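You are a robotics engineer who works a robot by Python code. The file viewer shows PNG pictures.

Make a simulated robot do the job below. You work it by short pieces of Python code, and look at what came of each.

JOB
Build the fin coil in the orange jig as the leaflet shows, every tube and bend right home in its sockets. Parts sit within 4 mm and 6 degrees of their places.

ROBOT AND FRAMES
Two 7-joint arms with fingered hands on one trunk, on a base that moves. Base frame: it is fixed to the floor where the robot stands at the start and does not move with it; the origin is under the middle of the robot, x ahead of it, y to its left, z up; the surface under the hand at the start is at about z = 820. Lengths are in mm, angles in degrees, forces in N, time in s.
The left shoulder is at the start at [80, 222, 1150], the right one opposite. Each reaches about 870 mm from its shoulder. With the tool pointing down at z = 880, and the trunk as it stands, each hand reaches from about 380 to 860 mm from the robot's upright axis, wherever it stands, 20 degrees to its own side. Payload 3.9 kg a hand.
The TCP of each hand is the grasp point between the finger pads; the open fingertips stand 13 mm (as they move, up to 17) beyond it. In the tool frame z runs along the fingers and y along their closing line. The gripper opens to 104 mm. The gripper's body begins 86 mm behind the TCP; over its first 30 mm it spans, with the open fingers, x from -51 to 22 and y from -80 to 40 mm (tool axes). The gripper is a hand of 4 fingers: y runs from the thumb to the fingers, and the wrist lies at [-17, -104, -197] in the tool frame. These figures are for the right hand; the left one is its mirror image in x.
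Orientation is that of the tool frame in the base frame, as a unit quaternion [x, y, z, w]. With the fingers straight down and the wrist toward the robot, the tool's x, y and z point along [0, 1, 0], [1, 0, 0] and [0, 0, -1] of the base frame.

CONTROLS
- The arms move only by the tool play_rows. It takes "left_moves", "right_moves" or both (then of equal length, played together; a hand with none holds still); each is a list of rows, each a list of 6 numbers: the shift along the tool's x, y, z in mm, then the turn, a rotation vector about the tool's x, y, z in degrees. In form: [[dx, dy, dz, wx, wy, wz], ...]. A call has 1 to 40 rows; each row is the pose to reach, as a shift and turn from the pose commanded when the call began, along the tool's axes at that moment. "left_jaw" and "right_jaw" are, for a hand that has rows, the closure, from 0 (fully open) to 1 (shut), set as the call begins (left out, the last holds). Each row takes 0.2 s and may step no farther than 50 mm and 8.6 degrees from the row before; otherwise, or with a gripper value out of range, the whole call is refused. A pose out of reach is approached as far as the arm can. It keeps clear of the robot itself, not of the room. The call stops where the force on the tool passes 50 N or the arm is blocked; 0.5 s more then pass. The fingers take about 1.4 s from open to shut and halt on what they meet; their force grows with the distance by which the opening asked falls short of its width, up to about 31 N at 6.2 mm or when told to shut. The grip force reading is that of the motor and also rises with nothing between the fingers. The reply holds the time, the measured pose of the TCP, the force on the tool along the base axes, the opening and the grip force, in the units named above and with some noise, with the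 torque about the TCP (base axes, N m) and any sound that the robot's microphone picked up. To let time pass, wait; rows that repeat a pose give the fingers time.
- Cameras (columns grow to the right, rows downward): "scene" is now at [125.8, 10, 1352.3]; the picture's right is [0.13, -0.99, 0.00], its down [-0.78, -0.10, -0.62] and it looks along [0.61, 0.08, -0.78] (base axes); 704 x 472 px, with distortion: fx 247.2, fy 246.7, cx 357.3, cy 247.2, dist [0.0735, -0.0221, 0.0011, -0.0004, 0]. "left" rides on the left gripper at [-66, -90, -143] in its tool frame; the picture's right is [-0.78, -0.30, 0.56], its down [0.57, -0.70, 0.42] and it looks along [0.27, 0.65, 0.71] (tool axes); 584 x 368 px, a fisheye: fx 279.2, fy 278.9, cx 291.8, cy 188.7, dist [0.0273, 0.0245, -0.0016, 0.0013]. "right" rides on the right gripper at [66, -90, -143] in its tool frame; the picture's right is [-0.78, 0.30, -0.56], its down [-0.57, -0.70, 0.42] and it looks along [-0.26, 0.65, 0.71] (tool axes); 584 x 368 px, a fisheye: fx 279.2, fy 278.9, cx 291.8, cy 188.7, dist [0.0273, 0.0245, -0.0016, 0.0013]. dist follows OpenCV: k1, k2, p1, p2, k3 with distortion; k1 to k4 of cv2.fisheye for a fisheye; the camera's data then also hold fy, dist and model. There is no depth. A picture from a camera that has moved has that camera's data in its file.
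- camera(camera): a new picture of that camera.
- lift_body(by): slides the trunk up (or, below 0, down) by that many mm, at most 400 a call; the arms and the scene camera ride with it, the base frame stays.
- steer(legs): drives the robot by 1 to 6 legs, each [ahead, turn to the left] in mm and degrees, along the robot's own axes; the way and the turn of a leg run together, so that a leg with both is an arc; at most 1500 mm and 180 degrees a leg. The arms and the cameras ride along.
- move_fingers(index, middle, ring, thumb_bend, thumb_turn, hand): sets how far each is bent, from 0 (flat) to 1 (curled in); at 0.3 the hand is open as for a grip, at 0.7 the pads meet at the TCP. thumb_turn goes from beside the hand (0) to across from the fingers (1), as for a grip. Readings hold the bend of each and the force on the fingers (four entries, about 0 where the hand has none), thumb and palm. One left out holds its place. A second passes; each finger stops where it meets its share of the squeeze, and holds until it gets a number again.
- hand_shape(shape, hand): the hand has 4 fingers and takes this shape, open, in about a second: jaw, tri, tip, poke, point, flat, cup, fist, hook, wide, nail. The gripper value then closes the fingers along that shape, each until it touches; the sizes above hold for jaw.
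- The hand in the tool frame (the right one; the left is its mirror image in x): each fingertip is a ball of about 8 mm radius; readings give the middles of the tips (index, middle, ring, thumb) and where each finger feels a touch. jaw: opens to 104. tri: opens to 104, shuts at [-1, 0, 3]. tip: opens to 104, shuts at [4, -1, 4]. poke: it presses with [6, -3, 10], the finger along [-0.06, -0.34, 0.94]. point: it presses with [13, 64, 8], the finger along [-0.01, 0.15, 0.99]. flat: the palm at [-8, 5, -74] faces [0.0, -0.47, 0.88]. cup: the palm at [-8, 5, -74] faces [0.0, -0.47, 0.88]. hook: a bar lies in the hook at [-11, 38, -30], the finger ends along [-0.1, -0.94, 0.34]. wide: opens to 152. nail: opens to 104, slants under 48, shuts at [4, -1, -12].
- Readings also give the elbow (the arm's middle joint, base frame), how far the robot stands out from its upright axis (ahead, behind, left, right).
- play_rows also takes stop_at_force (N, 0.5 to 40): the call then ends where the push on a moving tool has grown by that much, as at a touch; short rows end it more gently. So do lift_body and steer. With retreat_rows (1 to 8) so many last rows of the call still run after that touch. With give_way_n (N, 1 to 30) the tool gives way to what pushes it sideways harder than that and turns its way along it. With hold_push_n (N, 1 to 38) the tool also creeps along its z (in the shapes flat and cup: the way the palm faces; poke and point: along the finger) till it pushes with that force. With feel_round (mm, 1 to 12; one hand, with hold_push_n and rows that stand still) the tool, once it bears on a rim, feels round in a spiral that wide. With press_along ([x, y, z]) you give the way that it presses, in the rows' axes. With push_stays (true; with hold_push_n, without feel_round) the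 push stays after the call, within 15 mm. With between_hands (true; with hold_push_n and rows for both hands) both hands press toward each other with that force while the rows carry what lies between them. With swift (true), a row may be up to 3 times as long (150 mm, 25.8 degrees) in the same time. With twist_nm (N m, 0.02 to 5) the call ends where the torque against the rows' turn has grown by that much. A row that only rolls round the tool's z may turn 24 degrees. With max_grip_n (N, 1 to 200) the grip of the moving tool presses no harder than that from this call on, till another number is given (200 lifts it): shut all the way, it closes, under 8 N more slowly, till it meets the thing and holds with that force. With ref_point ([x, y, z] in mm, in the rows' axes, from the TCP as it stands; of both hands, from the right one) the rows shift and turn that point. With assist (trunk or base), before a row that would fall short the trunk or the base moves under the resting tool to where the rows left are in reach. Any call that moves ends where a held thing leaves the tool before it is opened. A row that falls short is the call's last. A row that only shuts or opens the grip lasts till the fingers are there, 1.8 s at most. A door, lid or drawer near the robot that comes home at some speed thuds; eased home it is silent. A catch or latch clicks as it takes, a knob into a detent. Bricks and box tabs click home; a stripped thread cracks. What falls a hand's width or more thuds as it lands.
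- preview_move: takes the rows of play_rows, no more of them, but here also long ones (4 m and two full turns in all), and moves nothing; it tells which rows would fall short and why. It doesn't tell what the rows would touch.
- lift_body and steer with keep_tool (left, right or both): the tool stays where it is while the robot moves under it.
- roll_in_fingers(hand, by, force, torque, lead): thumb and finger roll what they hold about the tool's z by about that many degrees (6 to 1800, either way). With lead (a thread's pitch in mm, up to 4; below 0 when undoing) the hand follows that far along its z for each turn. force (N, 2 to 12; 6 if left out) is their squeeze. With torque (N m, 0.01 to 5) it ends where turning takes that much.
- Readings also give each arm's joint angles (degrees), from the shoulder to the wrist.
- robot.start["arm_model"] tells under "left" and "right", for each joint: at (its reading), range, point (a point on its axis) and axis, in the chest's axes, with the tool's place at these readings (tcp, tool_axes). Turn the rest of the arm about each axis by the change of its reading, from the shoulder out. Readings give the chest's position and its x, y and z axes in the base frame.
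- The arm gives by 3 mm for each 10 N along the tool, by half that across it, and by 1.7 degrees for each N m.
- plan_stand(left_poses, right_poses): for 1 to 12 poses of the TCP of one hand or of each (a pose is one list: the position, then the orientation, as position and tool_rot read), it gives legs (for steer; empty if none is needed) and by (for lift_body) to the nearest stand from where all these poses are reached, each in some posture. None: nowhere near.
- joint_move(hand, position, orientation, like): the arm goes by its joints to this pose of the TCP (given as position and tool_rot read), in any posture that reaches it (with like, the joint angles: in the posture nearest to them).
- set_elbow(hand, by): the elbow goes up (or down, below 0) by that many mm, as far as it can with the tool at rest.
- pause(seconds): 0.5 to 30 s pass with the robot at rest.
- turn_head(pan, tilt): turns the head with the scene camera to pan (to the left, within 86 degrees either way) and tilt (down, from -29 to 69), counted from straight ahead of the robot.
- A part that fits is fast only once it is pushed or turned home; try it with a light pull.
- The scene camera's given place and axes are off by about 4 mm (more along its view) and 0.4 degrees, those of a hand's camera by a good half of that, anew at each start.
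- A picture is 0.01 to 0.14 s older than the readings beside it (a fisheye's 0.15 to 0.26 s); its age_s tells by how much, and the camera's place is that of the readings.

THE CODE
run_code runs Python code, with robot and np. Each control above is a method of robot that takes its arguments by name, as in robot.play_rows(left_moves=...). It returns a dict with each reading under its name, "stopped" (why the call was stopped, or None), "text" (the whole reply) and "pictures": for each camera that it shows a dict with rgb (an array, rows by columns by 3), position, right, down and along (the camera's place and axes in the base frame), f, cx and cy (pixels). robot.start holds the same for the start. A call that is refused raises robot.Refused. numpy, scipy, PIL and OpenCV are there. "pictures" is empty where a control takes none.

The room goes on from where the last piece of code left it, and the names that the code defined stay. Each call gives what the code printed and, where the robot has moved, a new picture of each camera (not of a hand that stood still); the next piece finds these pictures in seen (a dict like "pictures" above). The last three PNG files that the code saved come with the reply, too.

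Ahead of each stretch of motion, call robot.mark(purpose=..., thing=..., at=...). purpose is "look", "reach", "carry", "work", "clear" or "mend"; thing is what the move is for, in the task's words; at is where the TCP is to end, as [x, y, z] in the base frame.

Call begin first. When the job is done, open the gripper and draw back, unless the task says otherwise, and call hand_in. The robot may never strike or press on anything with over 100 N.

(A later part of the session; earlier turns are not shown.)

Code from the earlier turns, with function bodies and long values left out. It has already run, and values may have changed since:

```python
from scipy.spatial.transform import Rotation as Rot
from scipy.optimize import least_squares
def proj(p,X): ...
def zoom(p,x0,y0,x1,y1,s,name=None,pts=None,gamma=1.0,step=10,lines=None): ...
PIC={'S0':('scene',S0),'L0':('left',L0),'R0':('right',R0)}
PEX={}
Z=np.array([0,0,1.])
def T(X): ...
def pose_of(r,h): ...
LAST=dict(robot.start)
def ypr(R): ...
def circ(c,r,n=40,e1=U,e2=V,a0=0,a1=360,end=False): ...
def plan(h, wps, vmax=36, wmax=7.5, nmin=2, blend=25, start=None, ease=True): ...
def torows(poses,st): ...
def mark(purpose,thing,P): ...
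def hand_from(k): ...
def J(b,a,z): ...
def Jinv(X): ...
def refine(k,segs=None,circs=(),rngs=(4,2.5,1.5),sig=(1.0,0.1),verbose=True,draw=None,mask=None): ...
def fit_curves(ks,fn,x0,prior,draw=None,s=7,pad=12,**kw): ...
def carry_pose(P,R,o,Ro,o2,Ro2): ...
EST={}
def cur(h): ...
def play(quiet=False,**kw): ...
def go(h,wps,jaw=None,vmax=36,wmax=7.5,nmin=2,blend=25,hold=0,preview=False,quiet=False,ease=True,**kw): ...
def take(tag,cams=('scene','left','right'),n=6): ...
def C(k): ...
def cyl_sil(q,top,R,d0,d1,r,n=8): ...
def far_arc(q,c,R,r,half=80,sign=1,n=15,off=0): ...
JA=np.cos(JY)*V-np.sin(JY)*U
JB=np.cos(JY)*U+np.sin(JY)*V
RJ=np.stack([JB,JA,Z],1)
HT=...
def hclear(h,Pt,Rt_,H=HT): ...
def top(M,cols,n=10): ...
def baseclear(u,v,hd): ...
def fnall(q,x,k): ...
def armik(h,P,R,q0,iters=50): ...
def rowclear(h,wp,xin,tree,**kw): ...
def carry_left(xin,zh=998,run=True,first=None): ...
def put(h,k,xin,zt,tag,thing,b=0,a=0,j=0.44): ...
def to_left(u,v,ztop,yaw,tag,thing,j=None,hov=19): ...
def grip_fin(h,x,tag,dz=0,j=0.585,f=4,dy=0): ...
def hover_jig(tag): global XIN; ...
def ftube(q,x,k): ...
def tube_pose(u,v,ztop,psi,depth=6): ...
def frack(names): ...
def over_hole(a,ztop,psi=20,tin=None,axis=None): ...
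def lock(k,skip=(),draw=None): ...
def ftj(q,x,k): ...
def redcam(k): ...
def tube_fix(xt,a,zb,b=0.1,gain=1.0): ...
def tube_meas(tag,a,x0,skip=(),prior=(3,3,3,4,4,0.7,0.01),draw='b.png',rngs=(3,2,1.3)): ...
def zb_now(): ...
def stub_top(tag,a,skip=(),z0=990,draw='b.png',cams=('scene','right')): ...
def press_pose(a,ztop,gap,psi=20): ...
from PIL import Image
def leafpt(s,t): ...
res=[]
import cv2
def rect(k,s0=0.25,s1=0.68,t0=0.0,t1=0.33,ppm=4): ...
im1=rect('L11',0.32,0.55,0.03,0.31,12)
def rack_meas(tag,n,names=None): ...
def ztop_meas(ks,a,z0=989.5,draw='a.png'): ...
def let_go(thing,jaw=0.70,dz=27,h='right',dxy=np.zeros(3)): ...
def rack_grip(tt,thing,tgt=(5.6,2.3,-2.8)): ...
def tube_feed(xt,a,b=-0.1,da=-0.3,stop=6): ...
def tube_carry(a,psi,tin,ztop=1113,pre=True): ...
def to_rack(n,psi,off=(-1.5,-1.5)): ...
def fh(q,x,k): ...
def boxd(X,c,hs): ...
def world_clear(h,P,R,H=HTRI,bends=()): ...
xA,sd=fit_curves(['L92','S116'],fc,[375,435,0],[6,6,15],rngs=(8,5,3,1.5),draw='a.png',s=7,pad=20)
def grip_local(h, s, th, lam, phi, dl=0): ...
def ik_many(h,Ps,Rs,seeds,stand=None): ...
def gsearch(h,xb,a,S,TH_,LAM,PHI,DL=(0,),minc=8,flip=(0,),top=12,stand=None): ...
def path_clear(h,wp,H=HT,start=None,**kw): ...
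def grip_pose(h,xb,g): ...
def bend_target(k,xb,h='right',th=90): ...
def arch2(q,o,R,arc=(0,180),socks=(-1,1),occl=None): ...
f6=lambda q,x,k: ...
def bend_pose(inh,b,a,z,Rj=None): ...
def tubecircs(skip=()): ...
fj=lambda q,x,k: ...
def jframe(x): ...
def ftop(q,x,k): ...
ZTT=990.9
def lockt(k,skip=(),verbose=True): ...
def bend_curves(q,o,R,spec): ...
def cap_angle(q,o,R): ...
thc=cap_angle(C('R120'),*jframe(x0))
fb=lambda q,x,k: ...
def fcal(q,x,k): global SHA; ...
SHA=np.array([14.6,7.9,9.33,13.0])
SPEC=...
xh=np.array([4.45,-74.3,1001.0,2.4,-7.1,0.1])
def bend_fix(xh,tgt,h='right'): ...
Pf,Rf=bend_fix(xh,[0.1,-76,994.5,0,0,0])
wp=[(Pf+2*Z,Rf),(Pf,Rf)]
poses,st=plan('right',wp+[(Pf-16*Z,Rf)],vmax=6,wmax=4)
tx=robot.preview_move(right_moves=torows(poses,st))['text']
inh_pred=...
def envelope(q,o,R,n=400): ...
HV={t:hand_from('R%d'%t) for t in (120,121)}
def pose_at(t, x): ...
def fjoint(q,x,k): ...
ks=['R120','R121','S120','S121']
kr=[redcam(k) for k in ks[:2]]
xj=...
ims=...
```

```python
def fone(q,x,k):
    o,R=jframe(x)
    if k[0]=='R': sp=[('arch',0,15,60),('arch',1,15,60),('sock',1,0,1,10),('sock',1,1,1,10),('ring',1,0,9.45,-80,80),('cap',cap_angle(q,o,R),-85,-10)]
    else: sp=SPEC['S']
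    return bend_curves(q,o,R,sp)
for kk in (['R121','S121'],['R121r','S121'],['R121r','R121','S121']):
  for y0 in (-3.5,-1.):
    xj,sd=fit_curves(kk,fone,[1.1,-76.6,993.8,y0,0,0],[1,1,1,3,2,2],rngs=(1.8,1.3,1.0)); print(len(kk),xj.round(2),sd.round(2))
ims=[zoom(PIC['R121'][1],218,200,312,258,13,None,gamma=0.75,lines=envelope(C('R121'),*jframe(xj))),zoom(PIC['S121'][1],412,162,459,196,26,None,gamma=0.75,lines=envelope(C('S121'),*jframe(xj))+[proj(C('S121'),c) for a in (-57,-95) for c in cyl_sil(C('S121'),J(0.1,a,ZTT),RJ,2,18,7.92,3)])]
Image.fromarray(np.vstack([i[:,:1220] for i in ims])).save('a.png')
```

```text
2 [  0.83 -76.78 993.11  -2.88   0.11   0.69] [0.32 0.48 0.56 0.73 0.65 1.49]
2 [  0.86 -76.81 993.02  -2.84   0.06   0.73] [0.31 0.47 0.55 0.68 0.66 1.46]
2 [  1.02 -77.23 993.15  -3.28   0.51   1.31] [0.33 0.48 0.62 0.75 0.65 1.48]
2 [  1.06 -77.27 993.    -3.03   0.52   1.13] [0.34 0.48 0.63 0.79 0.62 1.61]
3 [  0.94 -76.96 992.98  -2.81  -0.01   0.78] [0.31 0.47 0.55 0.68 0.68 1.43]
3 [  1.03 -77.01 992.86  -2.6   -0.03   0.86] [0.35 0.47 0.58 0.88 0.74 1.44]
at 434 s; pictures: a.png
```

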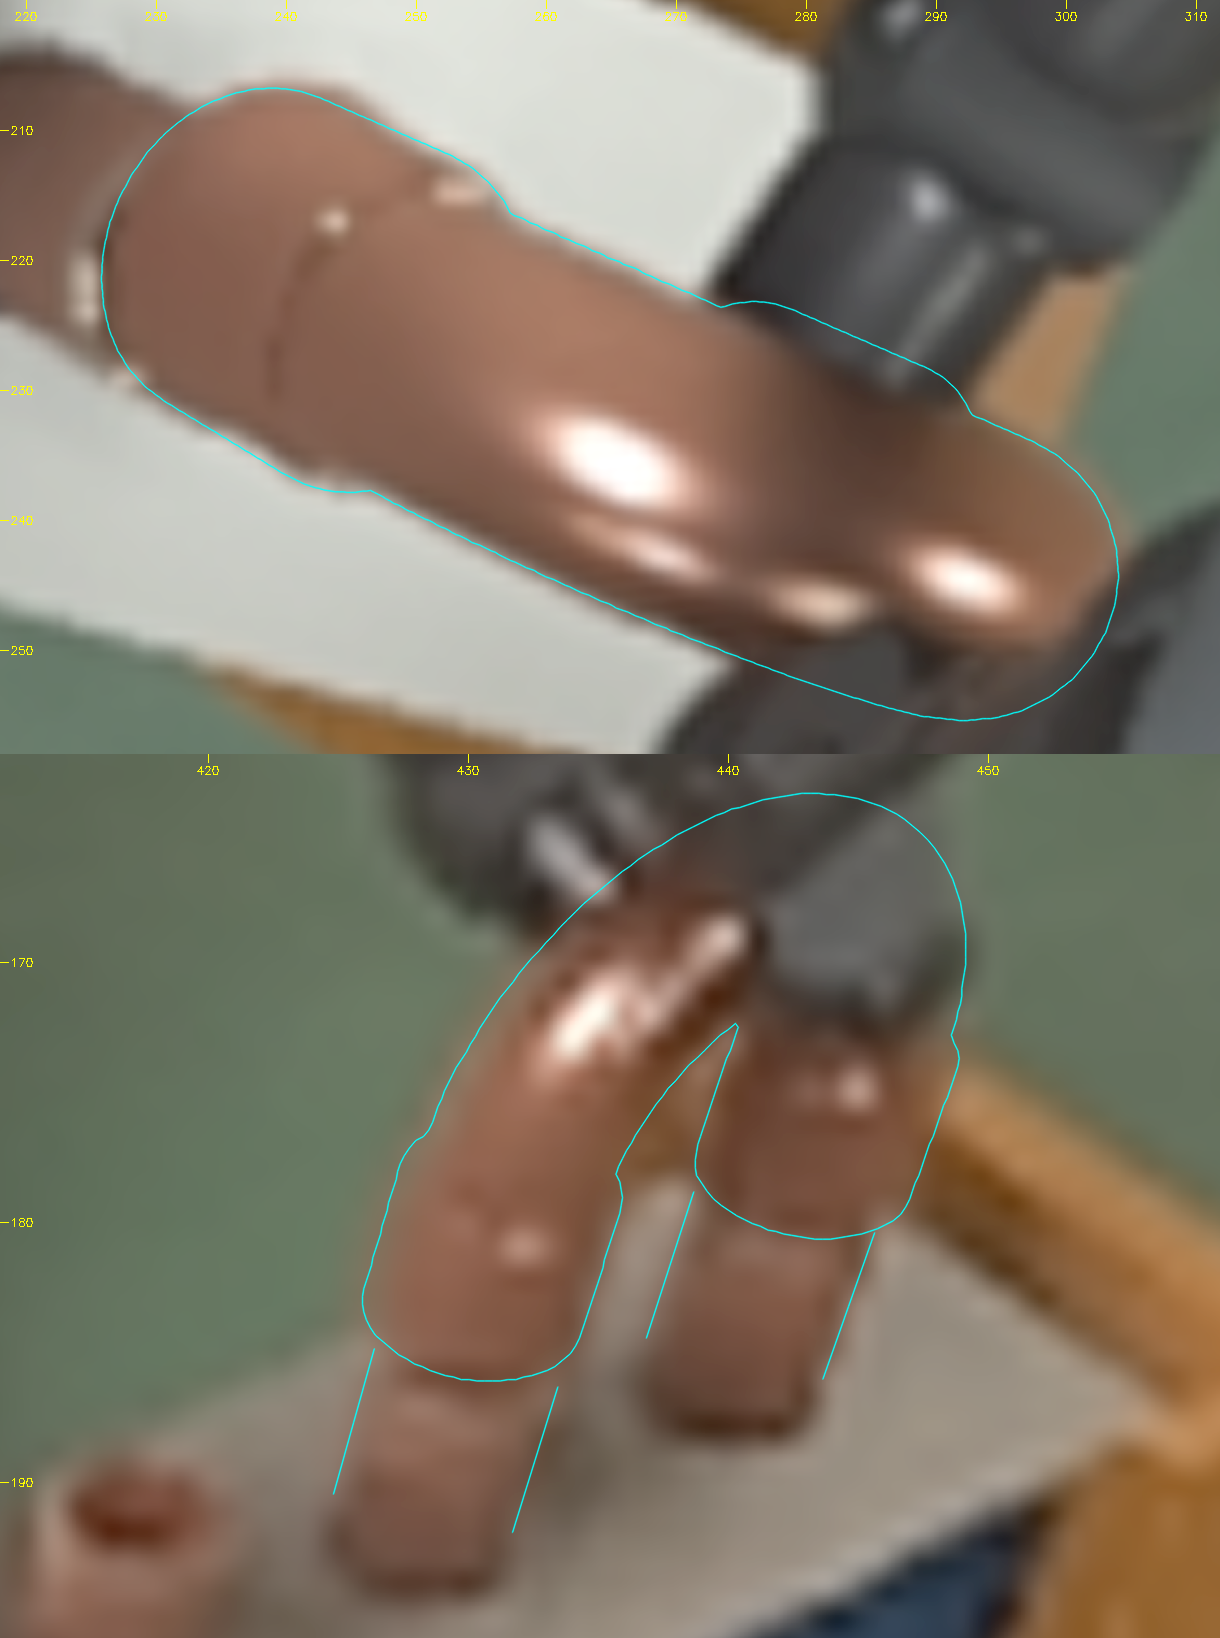

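```python
xh2=np.array([0.95,-77.0,993.3,-2.4,0,0.5])
Pf,Rf=bend_fix(xh2,[0.15,-76,993.3,0,0,0])
zs=[993.3,992,990.5,989,987,985,983,981,979.5,978,976.5,975]
mark('carry','first top bend',Pf-14*Z)
r=play(right_moves=torows([(Pf+(z-993.3)*Z,Rf) for z in zs],cur('right')),stop_at_force=5)
print('rim z est',993.3+(pose_of(r,'right')[0]-Pf)[2])
take(122,('scene','right'),n=10); lockt('R122',(-57,-95)); lockt('S122',(-57,-95))
Pv,Rv=hand_from('R121'); o,Rb=jframe(xh2); INH=((o-Pv)@Rv,Rv.T@Rb); x0=inh_pred('R122',INH); print('pred',x0.round(2))
xh3,sd=fit_curves(['R122','S122'],fone,x0,[1,1,1,3,3,4],rngs=(2,1.3,1.0),draw='b.png',s=8); print(xh3.round(2),sd.round(2))
```

```text
t 436.7 stopped None
right T [ 333.4    9.9 1014.9] ypr [-11.2 -24.2  26.7] F(T) [ 0.6 -0.7  3.2] M [ 0.02 -0.    0.01] w 11.5 grip 13.4 tip
   tips [[8.6, 9.8, 4.0], [-10.9, -2.8, -56.8], [-30.2, -5.1, -65.5], [0.1, -15.4, 3.2]] ff [10.4, 0.0, 0.1, 0.0, 12.6, 0.1] bend [0.68, 1.0, 1.0, 0.64, 1.0]
   q [105.9, 16.9, -88.1, 70.7, 83.3, -80.5, 23.6] elbow [  -8.  105. 1243.]
    ['right_touch: [[6.2, 5.6, 2.6], -, -, [2.9, -9.2, 2.8]]', "right joints allow a turn about the tool's z of: [70.0, -40.0]"]
rim z est 976.8339082571086
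R122 ex [-0.23 -0.67 -1.78 -0.02 -0.04  0.02] inl 76 / 98 med 0.23
S122 ex [-0.04  1.05 -0.19 -0.09  0.03  0.03] inl 73 / 95 med 0.24
pred [ -0.37 -75.47 977.    -0.14   0.11   0.07]
[ -0.45 -75.9  976.73   0.62   0.46  -0.3 ] [0.37 0.63 0.62 0.73 0.77 2.3 ]
at 437 s; pictures: scene, right, b.png
```

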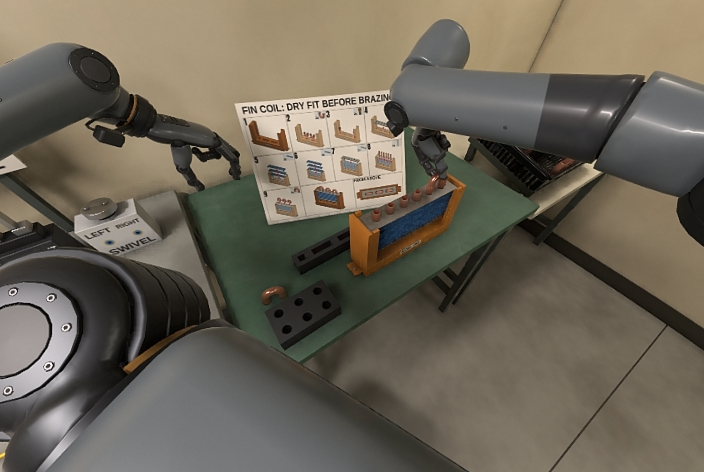

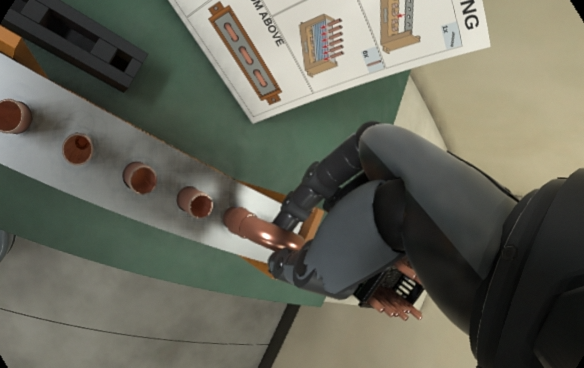

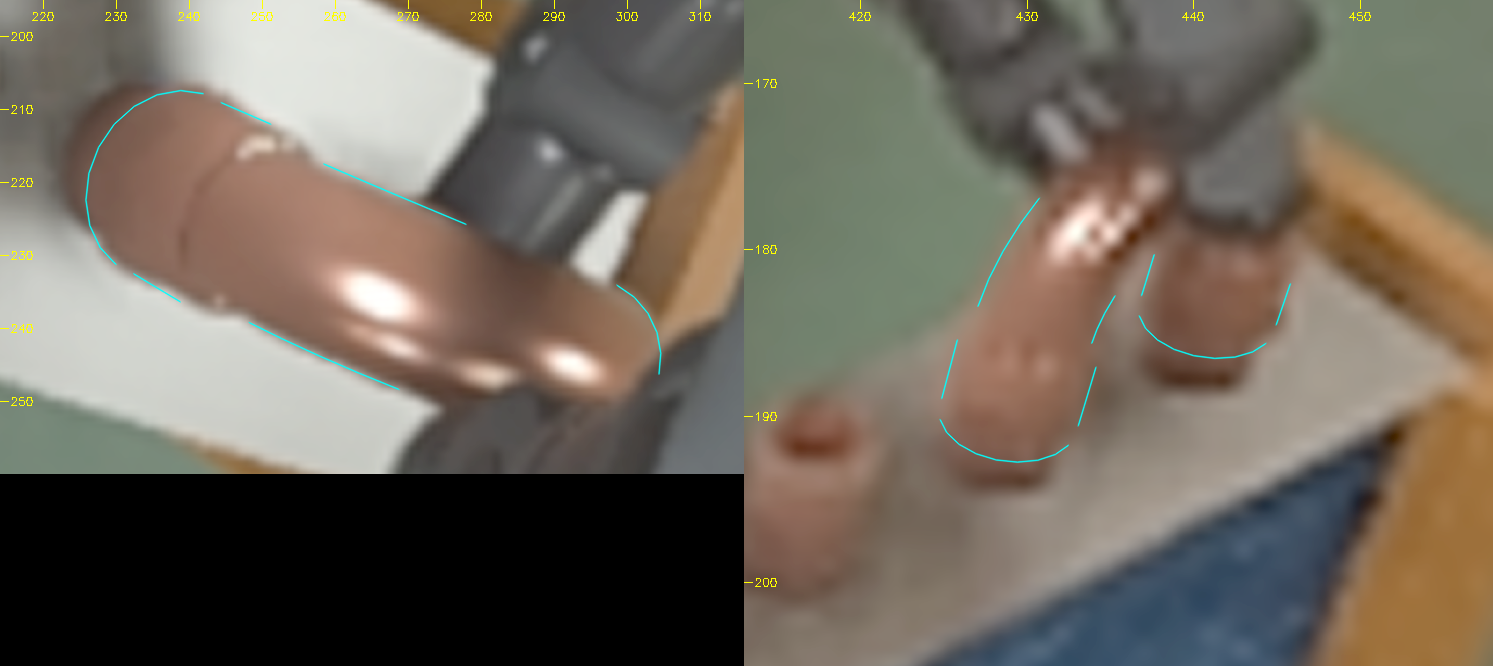

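```python
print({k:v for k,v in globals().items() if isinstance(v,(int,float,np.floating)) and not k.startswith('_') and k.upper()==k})
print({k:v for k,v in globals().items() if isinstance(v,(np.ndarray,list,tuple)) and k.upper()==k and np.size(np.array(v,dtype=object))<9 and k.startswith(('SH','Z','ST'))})
res=[]
for k in PIC:
    try:
        q=C(k); 
        for a in (95,38,-38,-95):
            X=np.array([J(0,a,871.5),J(0,a+1,871.5)]); uv=proj(q,X); H,Wd=q['rgb'].shape[:2]; d=X[0]-q['position']
            if d@q['along']>0 and 20<uv[0,0]<Wd-20 and 20<uv[0,1]<H-20 and np.linalg.norm(d)<330 and int(k[1:])<50: res.append((k,a,int(np.linalg.norm(d)),int(np.degrees(np.arcsin(-d[2]/np.linalg.norm(d)))),k in PEX))
    except Exception as e: pass
print(res)
```

```text
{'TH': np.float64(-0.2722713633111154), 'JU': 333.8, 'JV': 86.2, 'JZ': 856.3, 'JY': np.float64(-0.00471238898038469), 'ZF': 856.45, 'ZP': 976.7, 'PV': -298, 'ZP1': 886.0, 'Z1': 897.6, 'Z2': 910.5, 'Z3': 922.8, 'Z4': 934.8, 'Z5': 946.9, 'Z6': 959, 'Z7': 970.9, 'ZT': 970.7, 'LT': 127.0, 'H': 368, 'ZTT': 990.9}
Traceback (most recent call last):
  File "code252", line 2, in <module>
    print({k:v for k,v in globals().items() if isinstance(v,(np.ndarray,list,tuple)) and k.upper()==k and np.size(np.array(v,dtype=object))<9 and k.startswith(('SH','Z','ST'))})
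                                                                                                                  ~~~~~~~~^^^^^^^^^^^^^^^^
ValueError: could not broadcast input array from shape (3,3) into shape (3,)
at 437 s; pictures: none, as the robot has not moved
```

```python
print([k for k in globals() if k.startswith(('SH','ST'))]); 
for k in globals().copy():
    if k.startswith('SH'): print(k,globals()[k])
res=[]
for k in PIC:
    try:
        q=C(k); 
        for a in (95,38,-38,-95):
            X=np.array([J(0,a,871.5),J(0,a+1,871.5)]); uv=proj(q,X); H_,Wd=q['rgb'].shape[:2]; d=X[0]-q['position']
            if d@q['along']>0 and 20<uv[0,0]<Wd-20 and 20<uv[0,1]<H_-20 and np.linalg.norm(d)<300 and int(k[1:])<42: res.append((k,a,int(np.linalg.norm(d)),int(np.degrees(np.arcsin(-d[2]/np.linalg.norm(d)))),int(k in PEX)))
    except Exception as e: pass
print(res)
```

```text
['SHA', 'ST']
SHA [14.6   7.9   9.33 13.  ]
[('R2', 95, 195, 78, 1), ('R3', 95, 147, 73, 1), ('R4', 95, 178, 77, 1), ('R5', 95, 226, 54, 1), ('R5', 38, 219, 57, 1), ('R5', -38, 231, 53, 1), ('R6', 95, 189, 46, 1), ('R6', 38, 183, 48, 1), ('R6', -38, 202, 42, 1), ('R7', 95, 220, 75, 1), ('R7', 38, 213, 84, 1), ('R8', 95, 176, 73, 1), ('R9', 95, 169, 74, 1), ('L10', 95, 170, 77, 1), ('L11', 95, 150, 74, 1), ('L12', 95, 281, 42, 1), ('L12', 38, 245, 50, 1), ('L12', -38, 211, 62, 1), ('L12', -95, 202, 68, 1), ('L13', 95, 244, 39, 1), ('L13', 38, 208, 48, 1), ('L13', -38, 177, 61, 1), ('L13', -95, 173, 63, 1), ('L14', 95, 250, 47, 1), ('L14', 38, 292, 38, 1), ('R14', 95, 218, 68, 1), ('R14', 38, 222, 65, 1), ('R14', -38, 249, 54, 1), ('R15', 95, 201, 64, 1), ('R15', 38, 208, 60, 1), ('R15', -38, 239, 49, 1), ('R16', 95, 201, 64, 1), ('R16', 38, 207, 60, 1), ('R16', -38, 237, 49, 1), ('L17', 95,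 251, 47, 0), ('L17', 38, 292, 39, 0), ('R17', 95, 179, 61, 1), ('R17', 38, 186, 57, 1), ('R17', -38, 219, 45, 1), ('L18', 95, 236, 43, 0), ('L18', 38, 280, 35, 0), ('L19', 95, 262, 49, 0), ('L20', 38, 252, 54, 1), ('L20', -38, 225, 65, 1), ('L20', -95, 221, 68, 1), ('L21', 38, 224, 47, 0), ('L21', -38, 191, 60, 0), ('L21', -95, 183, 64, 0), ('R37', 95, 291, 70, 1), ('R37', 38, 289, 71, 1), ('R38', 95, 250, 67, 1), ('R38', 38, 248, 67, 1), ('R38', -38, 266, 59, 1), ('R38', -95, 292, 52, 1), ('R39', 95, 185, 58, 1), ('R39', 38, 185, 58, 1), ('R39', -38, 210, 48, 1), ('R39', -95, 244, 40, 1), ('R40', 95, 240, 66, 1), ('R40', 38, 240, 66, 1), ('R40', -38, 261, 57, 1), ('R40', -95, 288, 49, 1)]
at 437 s; pictures: none, as the robot has not moved
```

```python
def crop(k,X,half,s,lines=(),gamma=0.6):
    q=C(k); u=proj(q,X)[0]; x0,y0=int(u[0]-half),int(u[1]-half)
    return zoom(PIC[k][1],x0,y0,x0+2*half,y0+2*half,s,None,gamma=gamma,lines=[proj(q,l) for l in lines],step=1000)
ims=[crop(k,J(0,a,868),22,9) for k,a in (('R7',57),('R7',19),('R14',57),('R14',19),('R17',57),('R17',19),('R6',57),('R6',19),('L13',-19),('L13',19),('L21',57),('L21',-19))]
Image.fromarray(np.vstack([np.hstack(ims[i:i+4]) for i in (0,4,8)])).save('a.png')
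```

```text
at 437 s; pictures: a.png
```

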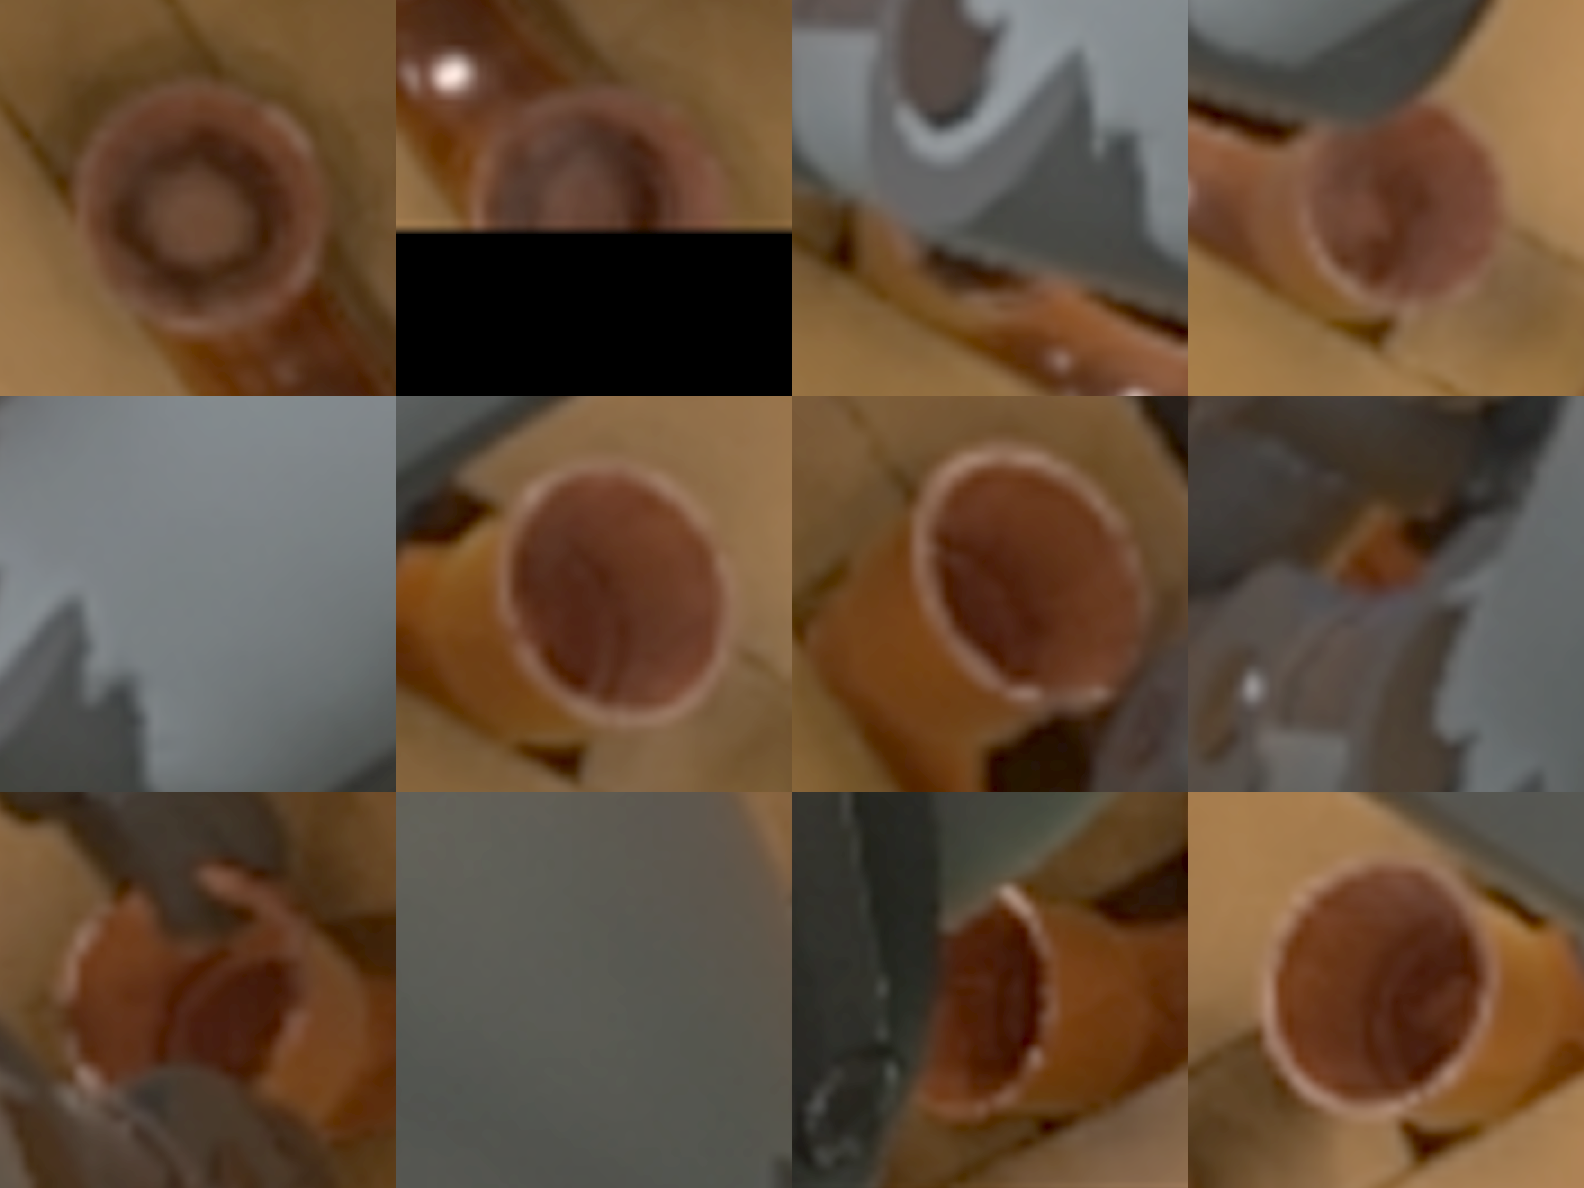

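```python
fr=lambda q,x,k:[circ(J(x[0],x[1],x[2]),x[3],21,JB,JA,0,360,True)]
x19,sd=fit_curves(['R14','R15','R17'],fr,[0,19,871.5,9.5],[1,1,4,0.5],rngs=(2,1.3,1)); print(x19.round(2),sd.round(2))
x57,sd=fit_curves(['R7','R6'],fr,[0,57,871.5,9.5],[1,1,4,0.5],rngs=(2,1.3,1)); print(x57.round(2),sd.round(2))
lock_=[refine(k,verbose=True) for k in ('L21',) if k not in PEX]
xm,sd=fit_curves(['L21','L20'],fr,[0,-19,871.5,9.5],[1,1,4,0.5],rngs=(2,1.3,1)); print(xm.round(2),sd.round(2))
ims=[]
for k,x in (('R17',x19),('R6',x57),('L21',xm)):
    q=C(k); c=J(*x[:3])
    ims.append([crop(k,c,18,14,[circ(c,x[3],40)]+[far_arc(q,c-d*Z,RJ,8.1,30,1,9,off=o_) for d,o_ in ((9,-40),(12,0),(15,40))],gamma=0.5),crop(k,c,18,14,gamma=0.5)])
Image.fromarray(np.vstack([np.hstack([i[j] for i in ims]) for j in (0,1)])).save('a.png')
```

```text
[ -0.24  19.02 871.39   9.04] [0.53 0.44 1.07 0.11]
[ -0.    56.82 872.31   9.66] [0.32 0.29 0.45 0.18]
L21 ex [-0.32  0.19  0.51  0.01 -0.01  0.03] inl 136 / 200 med 0.26
[  0.25 -19.06 870.87   9.08] [0.59 0.54 1.31 0.12]
at 437 s; pictures: a.png
```

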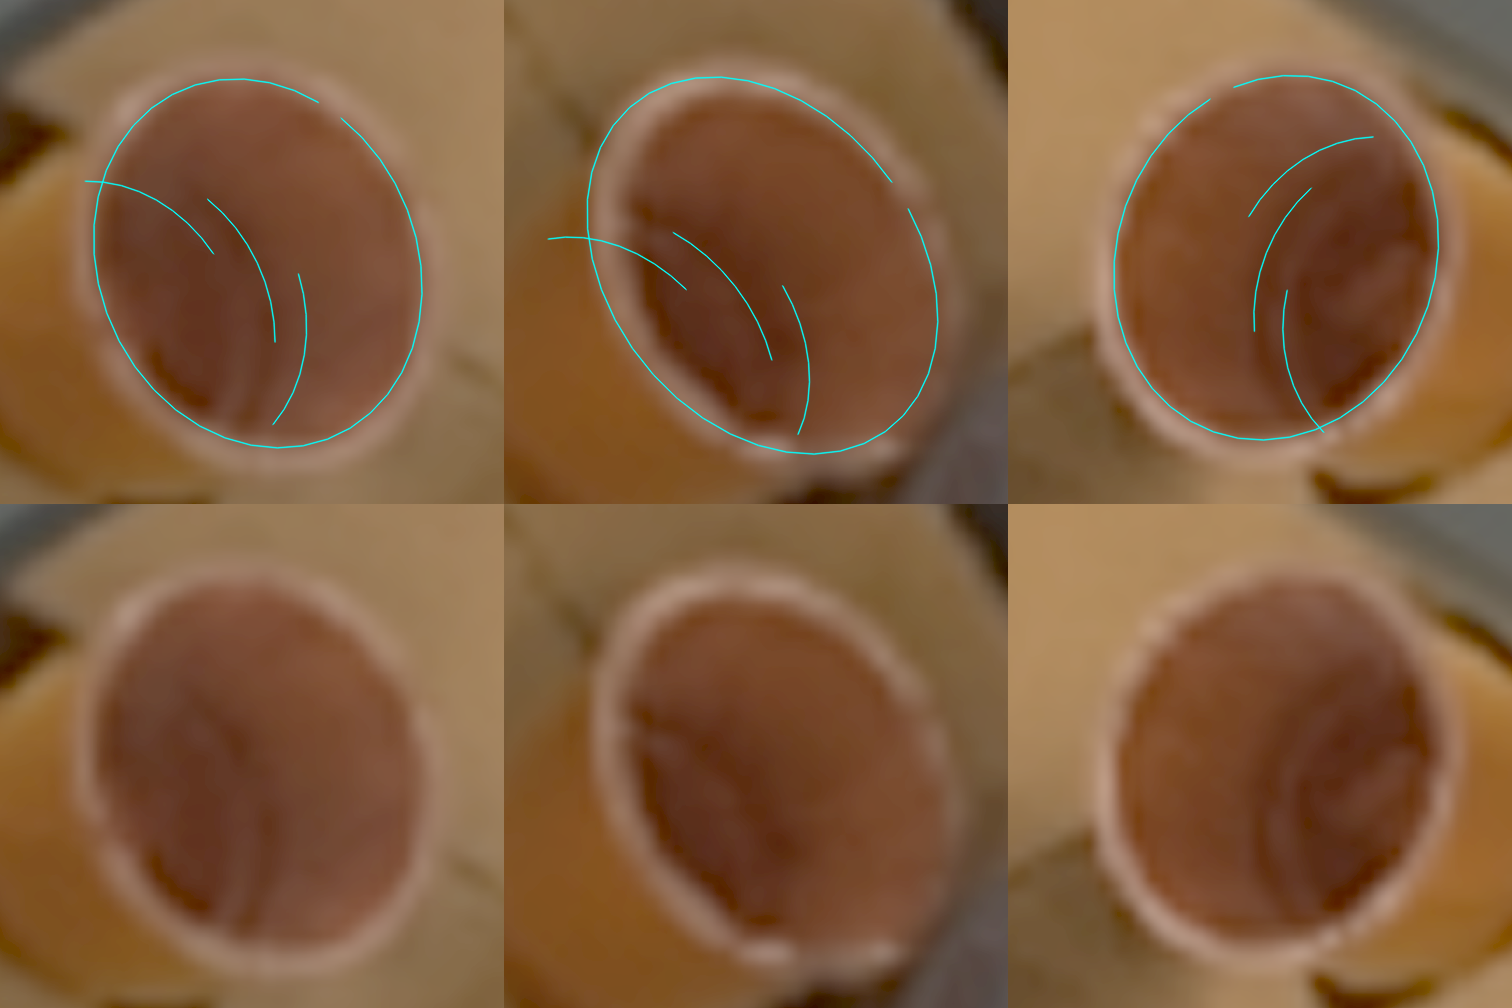

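```python
from PIL import ImageDraw
pts3=np.array([[-36,140,976.7],[36,140,976.7],[-36,-140,976.7],[36,-140,976.7],[-36,140,820],[-36,-140,820],[-36,112.3,856.45],[-36,-112.3,856.45],[-36,-112.3,976.7]])
pts2=np.array([[97,186],[249,71],[922,490],[1071,378],[105,664],[932,973],[190,590],[847,826],[842,459]])
def pcam(c,X):
    X=np.atleast_2d(X)-[0,0,920]; w=1+X@c[8:11]*1e-4; return np.stack([X@c[0:3]+c[3],X@c[4:7]+c[7]],1)/w[:,None]+[585,455]
so=least_squares(lambda c:np.r_[(pcam(c,pts3)-pts2).ravel()/2,c[8:11]/1.0],np.r_[2.08,-2.94,-0.05,0,-1.57,-1.09,-3.06,0,0,0,0]); cL=so.x; print(cL.round(3),(pcam(cL,pts3)-pts2).round(1).tolist())
def arch_outline(c,a,zr):
    A=np.stack([c[0:3],c[4:7]]); v=np.cross(A[0],A[1]); v/=np.linalg.norm(v); out=[[],[]]
    for th in np.radians(np.linspace(0,180,37)):
        p=np.array([0,a+19*np.cos(th),zr+14.6+19*np.sin(th)]); t=np.array([0,-np.sin(th),np.cos(th)]); n=np.cross(t,v); n/=np.linalg.norm(n); out[0].append(p+7.9*n); out[1].append(p-7.9*n)
    L=[pcam(c,np.array(o)) for o in out]; ang=np.radians(np.linspace(110,300,20))
    for g in (-1,1):
        L.append(pcam(c,np.stack([9.8*np.cos(ang),a+g*19+9.8*np.sin(ang),zr+0*ang],1))); L.append(pcam(c,np.stack([7.9*np.cos(ang),a+g*19+7.9*np.sin(ang),970.7+0*ang],1)))
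    return L
im=Image.fromarray((255*(im1/255.)**0.75).astype(np.uint8)).crop((60,30,1110,520)).resize((1575,735),Image.LANCZOS); im0=im.copy(); d=ImageDraw.Draw(im)
for a,zr in ((76,976.8),(0,978.5),(-76,973)):
    for l in arch_outline(cL,a,zr): d.line([tuple((p-[60,30])*1.5) for p in l],fill=(0,255,255),width=1)
for z,col in ((970.7,(255,255,0)),):
    for b in (-27.5,27.5): d.line([tuple((p-[60,30])*1.5) for p in pcam(cL,np.array([[b,110,z],[b,-110,z]]))],fill=col)
Image.fromarray(np.vstack([np.array(im),np.array(im0)])).save('a.png')
```

```text
[ 2.08 -2.94 -0.06  4.38 -1.57 -1.09 -3.07  0.47  0.1  -0.17  0.04] [[1.2, -0.8], [-0.4, 0.9], [0.2, 0.1], [0.4, -0.9], [2.0, 3.6], [-0.5, -2.4], [-3.1, -4.5], [1.1, 2.9], [-1.0, 1.1]]
at 437 s; pictures: a.png
```

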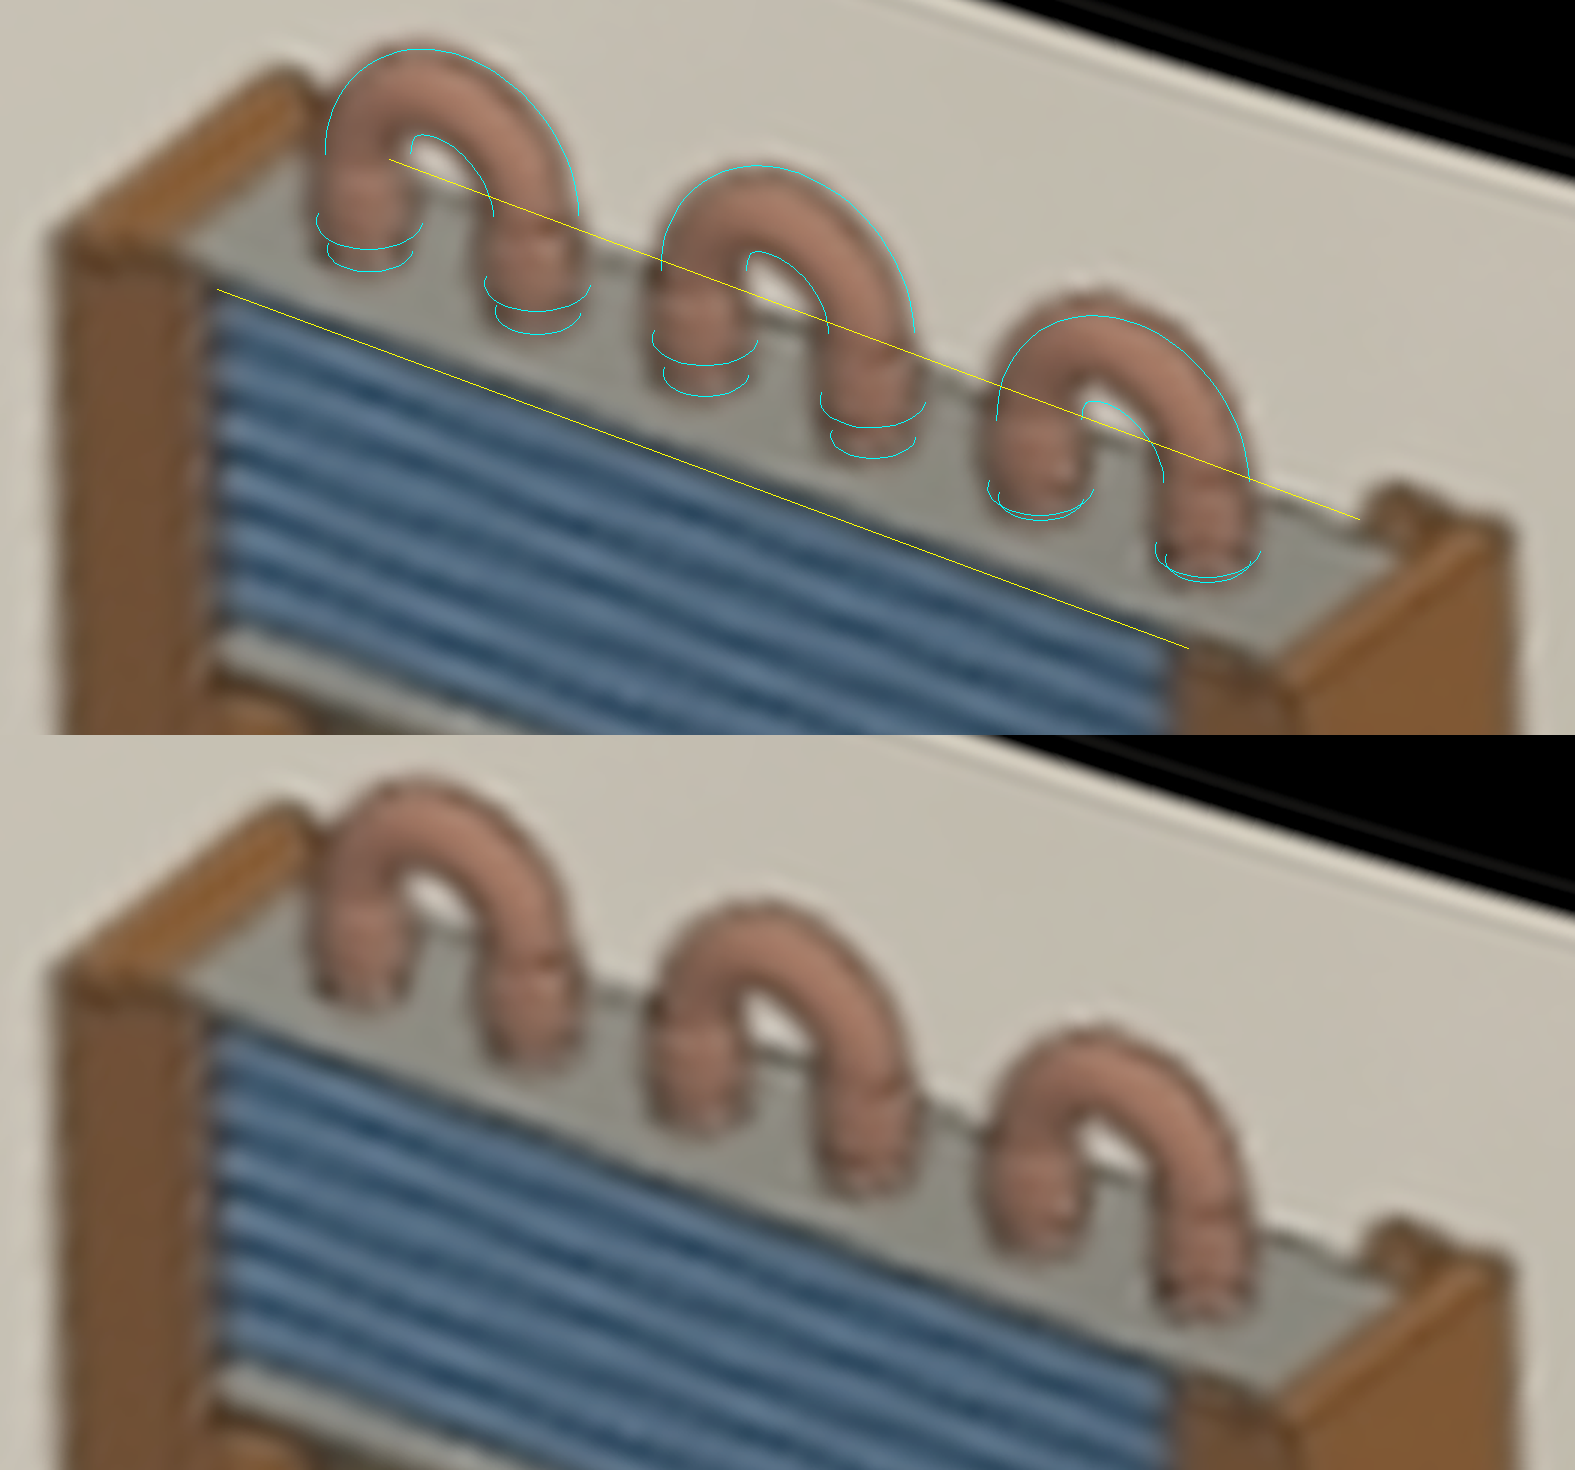

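```python
P0,R0=cur('right'); mark('work','first top bend',pose_of(LAST,'right')[0])
r=play(right_moves=torows([(P0-d*Z,R0) for d in (1.5,3,4)],(P0,R0)),stop_at_force=6)
take(123,('scene','right'),n=10); lockt('R123',(-57,-95)); lockt('S123',(-57,-95))
xh4,sd=fit_curves(['R123','S123'],fone,[0,-76,977,0,0,0],[0.4,0.4,2,1,1.5,2],rngs=(2,1.3,1.0),draw='b.png',s=8); print(xh4.round(2),sd.round(2))
gA=(1,90,-12,16,-4)
for g in [(1,90,l,p,d) for l in (-20,-10,0) for p in (8,16,24) for d in (0,)]:
    P,R=grip_pose('right',xA,g); q,e,m,_=armik('right',P,R,[75,10,-65,115,75,-65,60]); print(g,ypr(R).round(),{k:round(v) for k,v in world_clear('right',P,R,HT).items() if v<60},round(e),round(m),q.round())
```

```text
t 437.8 stopped None
right T [ 332.5   10.2 1009.5] ypr [-11.3 -24.1  27.1] F(T) [-4.5 -1.1 -1.4] M [-0.   -0.02  0.03] w 10.5 grip 13.2 tip
   tips [[7.4, 7.2, 3.1], [-10.9, -2.8, -56.8], [-30.2, -5.1, -65.5], [1.7, -11.7, 2.9]] ff [5.9, 0.1, 0.0, 0.0, 8.4, 0.0] bend [0.71, 1.0, 1.0, 0.65, 1.0]
   q [105.4, 16.9, -88.4, 71.0, 82.9, -80.3, 23.9] elbow [  -7.  103. 1239.]
    ['right_touch: [[5.9, 3.2, -2.7], -, -, [2.0, -8.7, -5.7]]', "right joints allow a turn about the tool's z of: [70.0, -40.0]"]
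pose differs right [-2.35 -2.34 -2.44]
R123 ex [-0.39 -0.96 -1.89  0.13 -0.    0.  ] inl 69 / 84 med 0.27
S123 ex [ 0.02  1.14 -0.34 -0.09  0.05  0.04] inl 75 / 97 med 0.23
[  0.53 -75.9  976.58  -0.69   1.14   0.2 ] [0.27 0.36 0.89 0.74 0.87 1.74]
(1, 90, -20, 8, 0) [-30.  17.  11.] {'table': 22, 'rack': 6} 0 21 [ 79.  -2. -89. 101.  44. -66. 100.]
(1, 90, -20, 16, 0) [-32.  14.  19.] {'table': 20, 'rack': 8} 0 19 [ 86.  -4. -88.  96.  59. -65.  97.]
(1, 90, -20, 24, 0) [-34.  11.  26.] {'table': 17, 'rack': 10} 0 16 [ 94.  -7. -88.  89.  76. -64.  91.]
(1, 90, -10, 8, 0) [-28.   8.   7.] {'table': 23, 'rack': 6} 0 17 [ 90.  -6. -92.  99.  48. -69. 102.]
(1, 90, -10, 16, 0) [-29.   5.  15.] {'table': 20, 'rack': 8} 0 15 [ 98.  -8. -91.  94.  64. -66.  97.]
(1, 90, -10, 24, 0) [-29.   3.  23.] {'table': 17, 'rack': 9} 0 11 [105. -12. -90.  86.  81. -64.  90.]
(1, 90, 0, 8, 0) [-26.  -1.   4.] {'table': 23, 'rack': 6} 0 12 [102. -11. -94.  96.  55. -71. 104.]
(1, 90, 0, 16, 0) [-26.  -4.  12.] {'table': 20, 'rack': 8} 0 10 [109. -13. -93.  90.  70. -67.  97.]
(1, 90, 0, 24, 0) [-25.  -6.  20.] {'table': 17, 'rack': 9} 0 6 [112. -17. -91.  82.  83. -68.  87.]
at 438 s; pictures: scene, right, b.png
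```

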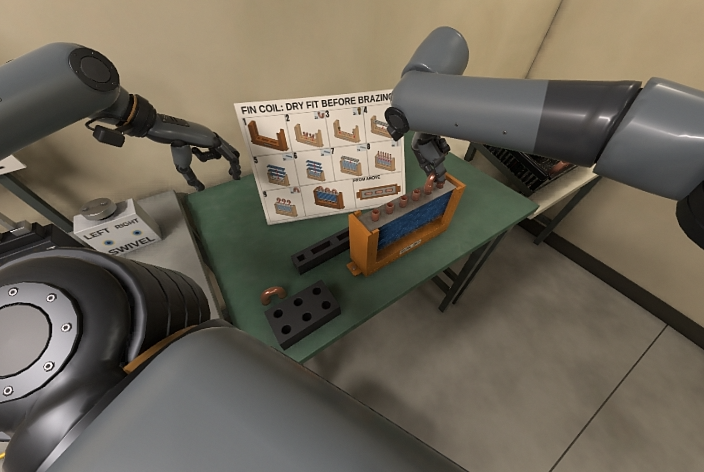

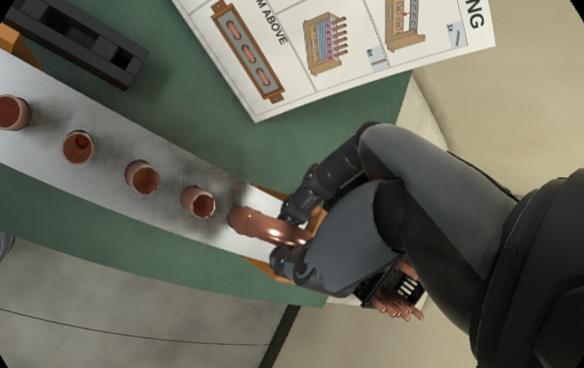

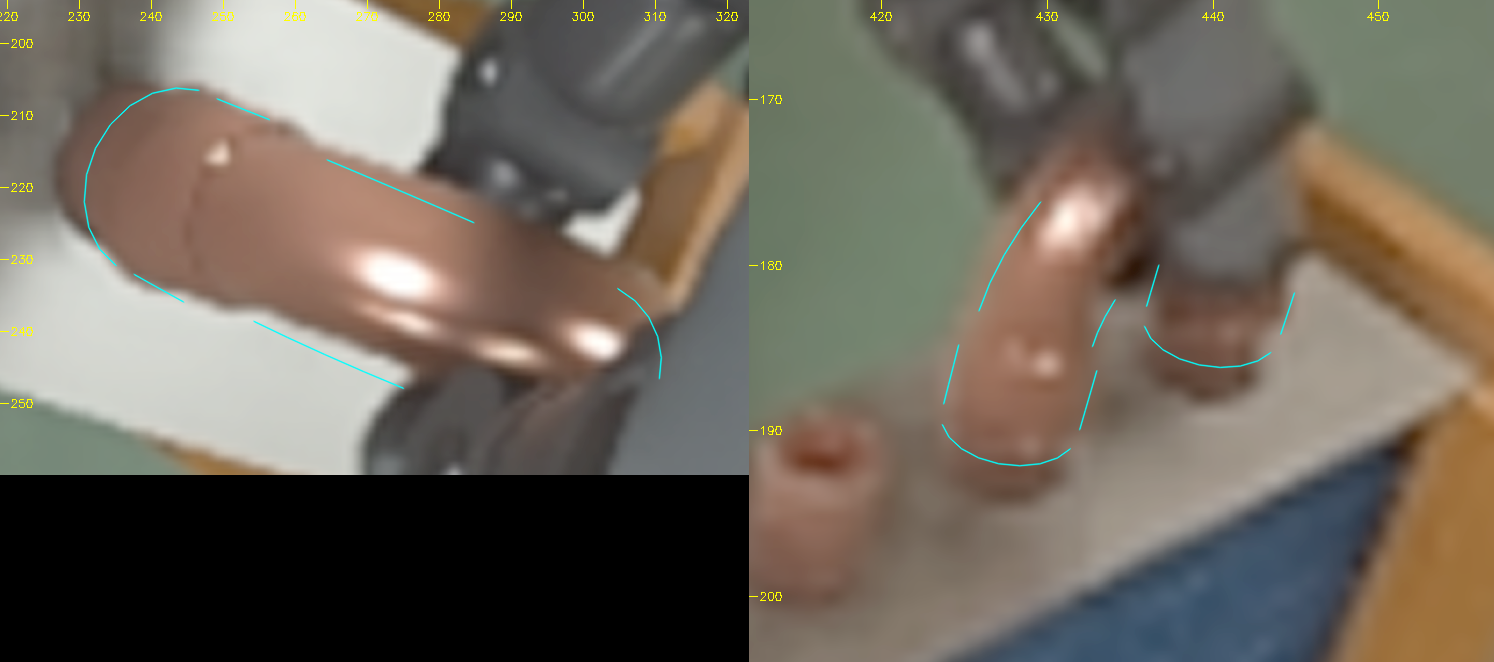

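```python
EST.pop('right',None); P0,R0=cur('right'); zt=R0[:,2]; zt=zt-JA*(zt@JA); zt/=np.linalg.norm(zt)
Pe=P0-22*zt+16*Z; mark('clear','first top bend',Pe)
r=play(right_moves=torows([(P0,R0),(P0-1*zt,R0),(P0-8*zt,R0),(P0-18*zt+5*Z,R0),(Pe,R0),(Pe,R0)],(P0,R0)),right_jaw=0.64)
take(124,('scene','right'),n=12); lockt('R124',(-57,-95)); lockt('S124',(-57,-95))
def ffree(q,x,k):
    o,R=jframe(x)
    if k[0]=='R': sp=[('arch',0,15,90),('arch',1,15,90),('sock',1,0,1,10),('sock',1,1,1,10),('ring',1,0,9.6,-80,80),('cap',cap_angle(q,o,R),-70,70)]
    else: sp=SPEC['S']+[('arch',0,55,165)]
    return bend_curves(q,o,R,sp)
xh4,sd=fit_curves(['R124','S124'],ffree,[0,-76,977.5,0,0,0],[0.4,0.4,2,1,3,2],rngs=(2.5,1.5,1.0),draw='b.png',s=8); print(xh4.round(2),sd.round(2))
```

```text
t 440.9 stopped None
right T [ 344.9    9.  1043.6] ypr [-11.3 -24.1  26.9] F(T) [-0.2 -0.2 -0.7] M [-0.01  0.02 -0.03] w 36.7 grip 0.0 tip
   tips [[9.1, 25.2, 3.9], [-10.9, -3.3, -46.0], [-29.7, -6.9, -54.0], [0.0, -27.6, 2.7]] ff [0.1, 0.0, 0.0, 0.0, 0.0, 0.0] bend [0.56, 0.93, 0.95, 0.56, 1.0]
   q [107.8, 14.2, -85.6, 64.8, 84.6, -83.1, 20.2] elbow [   4.  121. 1251.]
    ["right joints allow a turn about the tool's z of: [60.0, -30.0]"]
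R124 ex [ 1.04  1.47 -1.2   0.05  0.07 -0.17] inl 49 / 75 med 0.41
S124 ex [-0.06  1.03 -0.19 -0.07  0.01 -0.  ] inl 78 / 92 med 0.22
[  0.14 -75.95 976.93  -0.25   0.09  -0.34] [0.29 0.34 0.68 0.72 0.7  1.6 ]
at 441 s; pictures: scene, right, b.png
```

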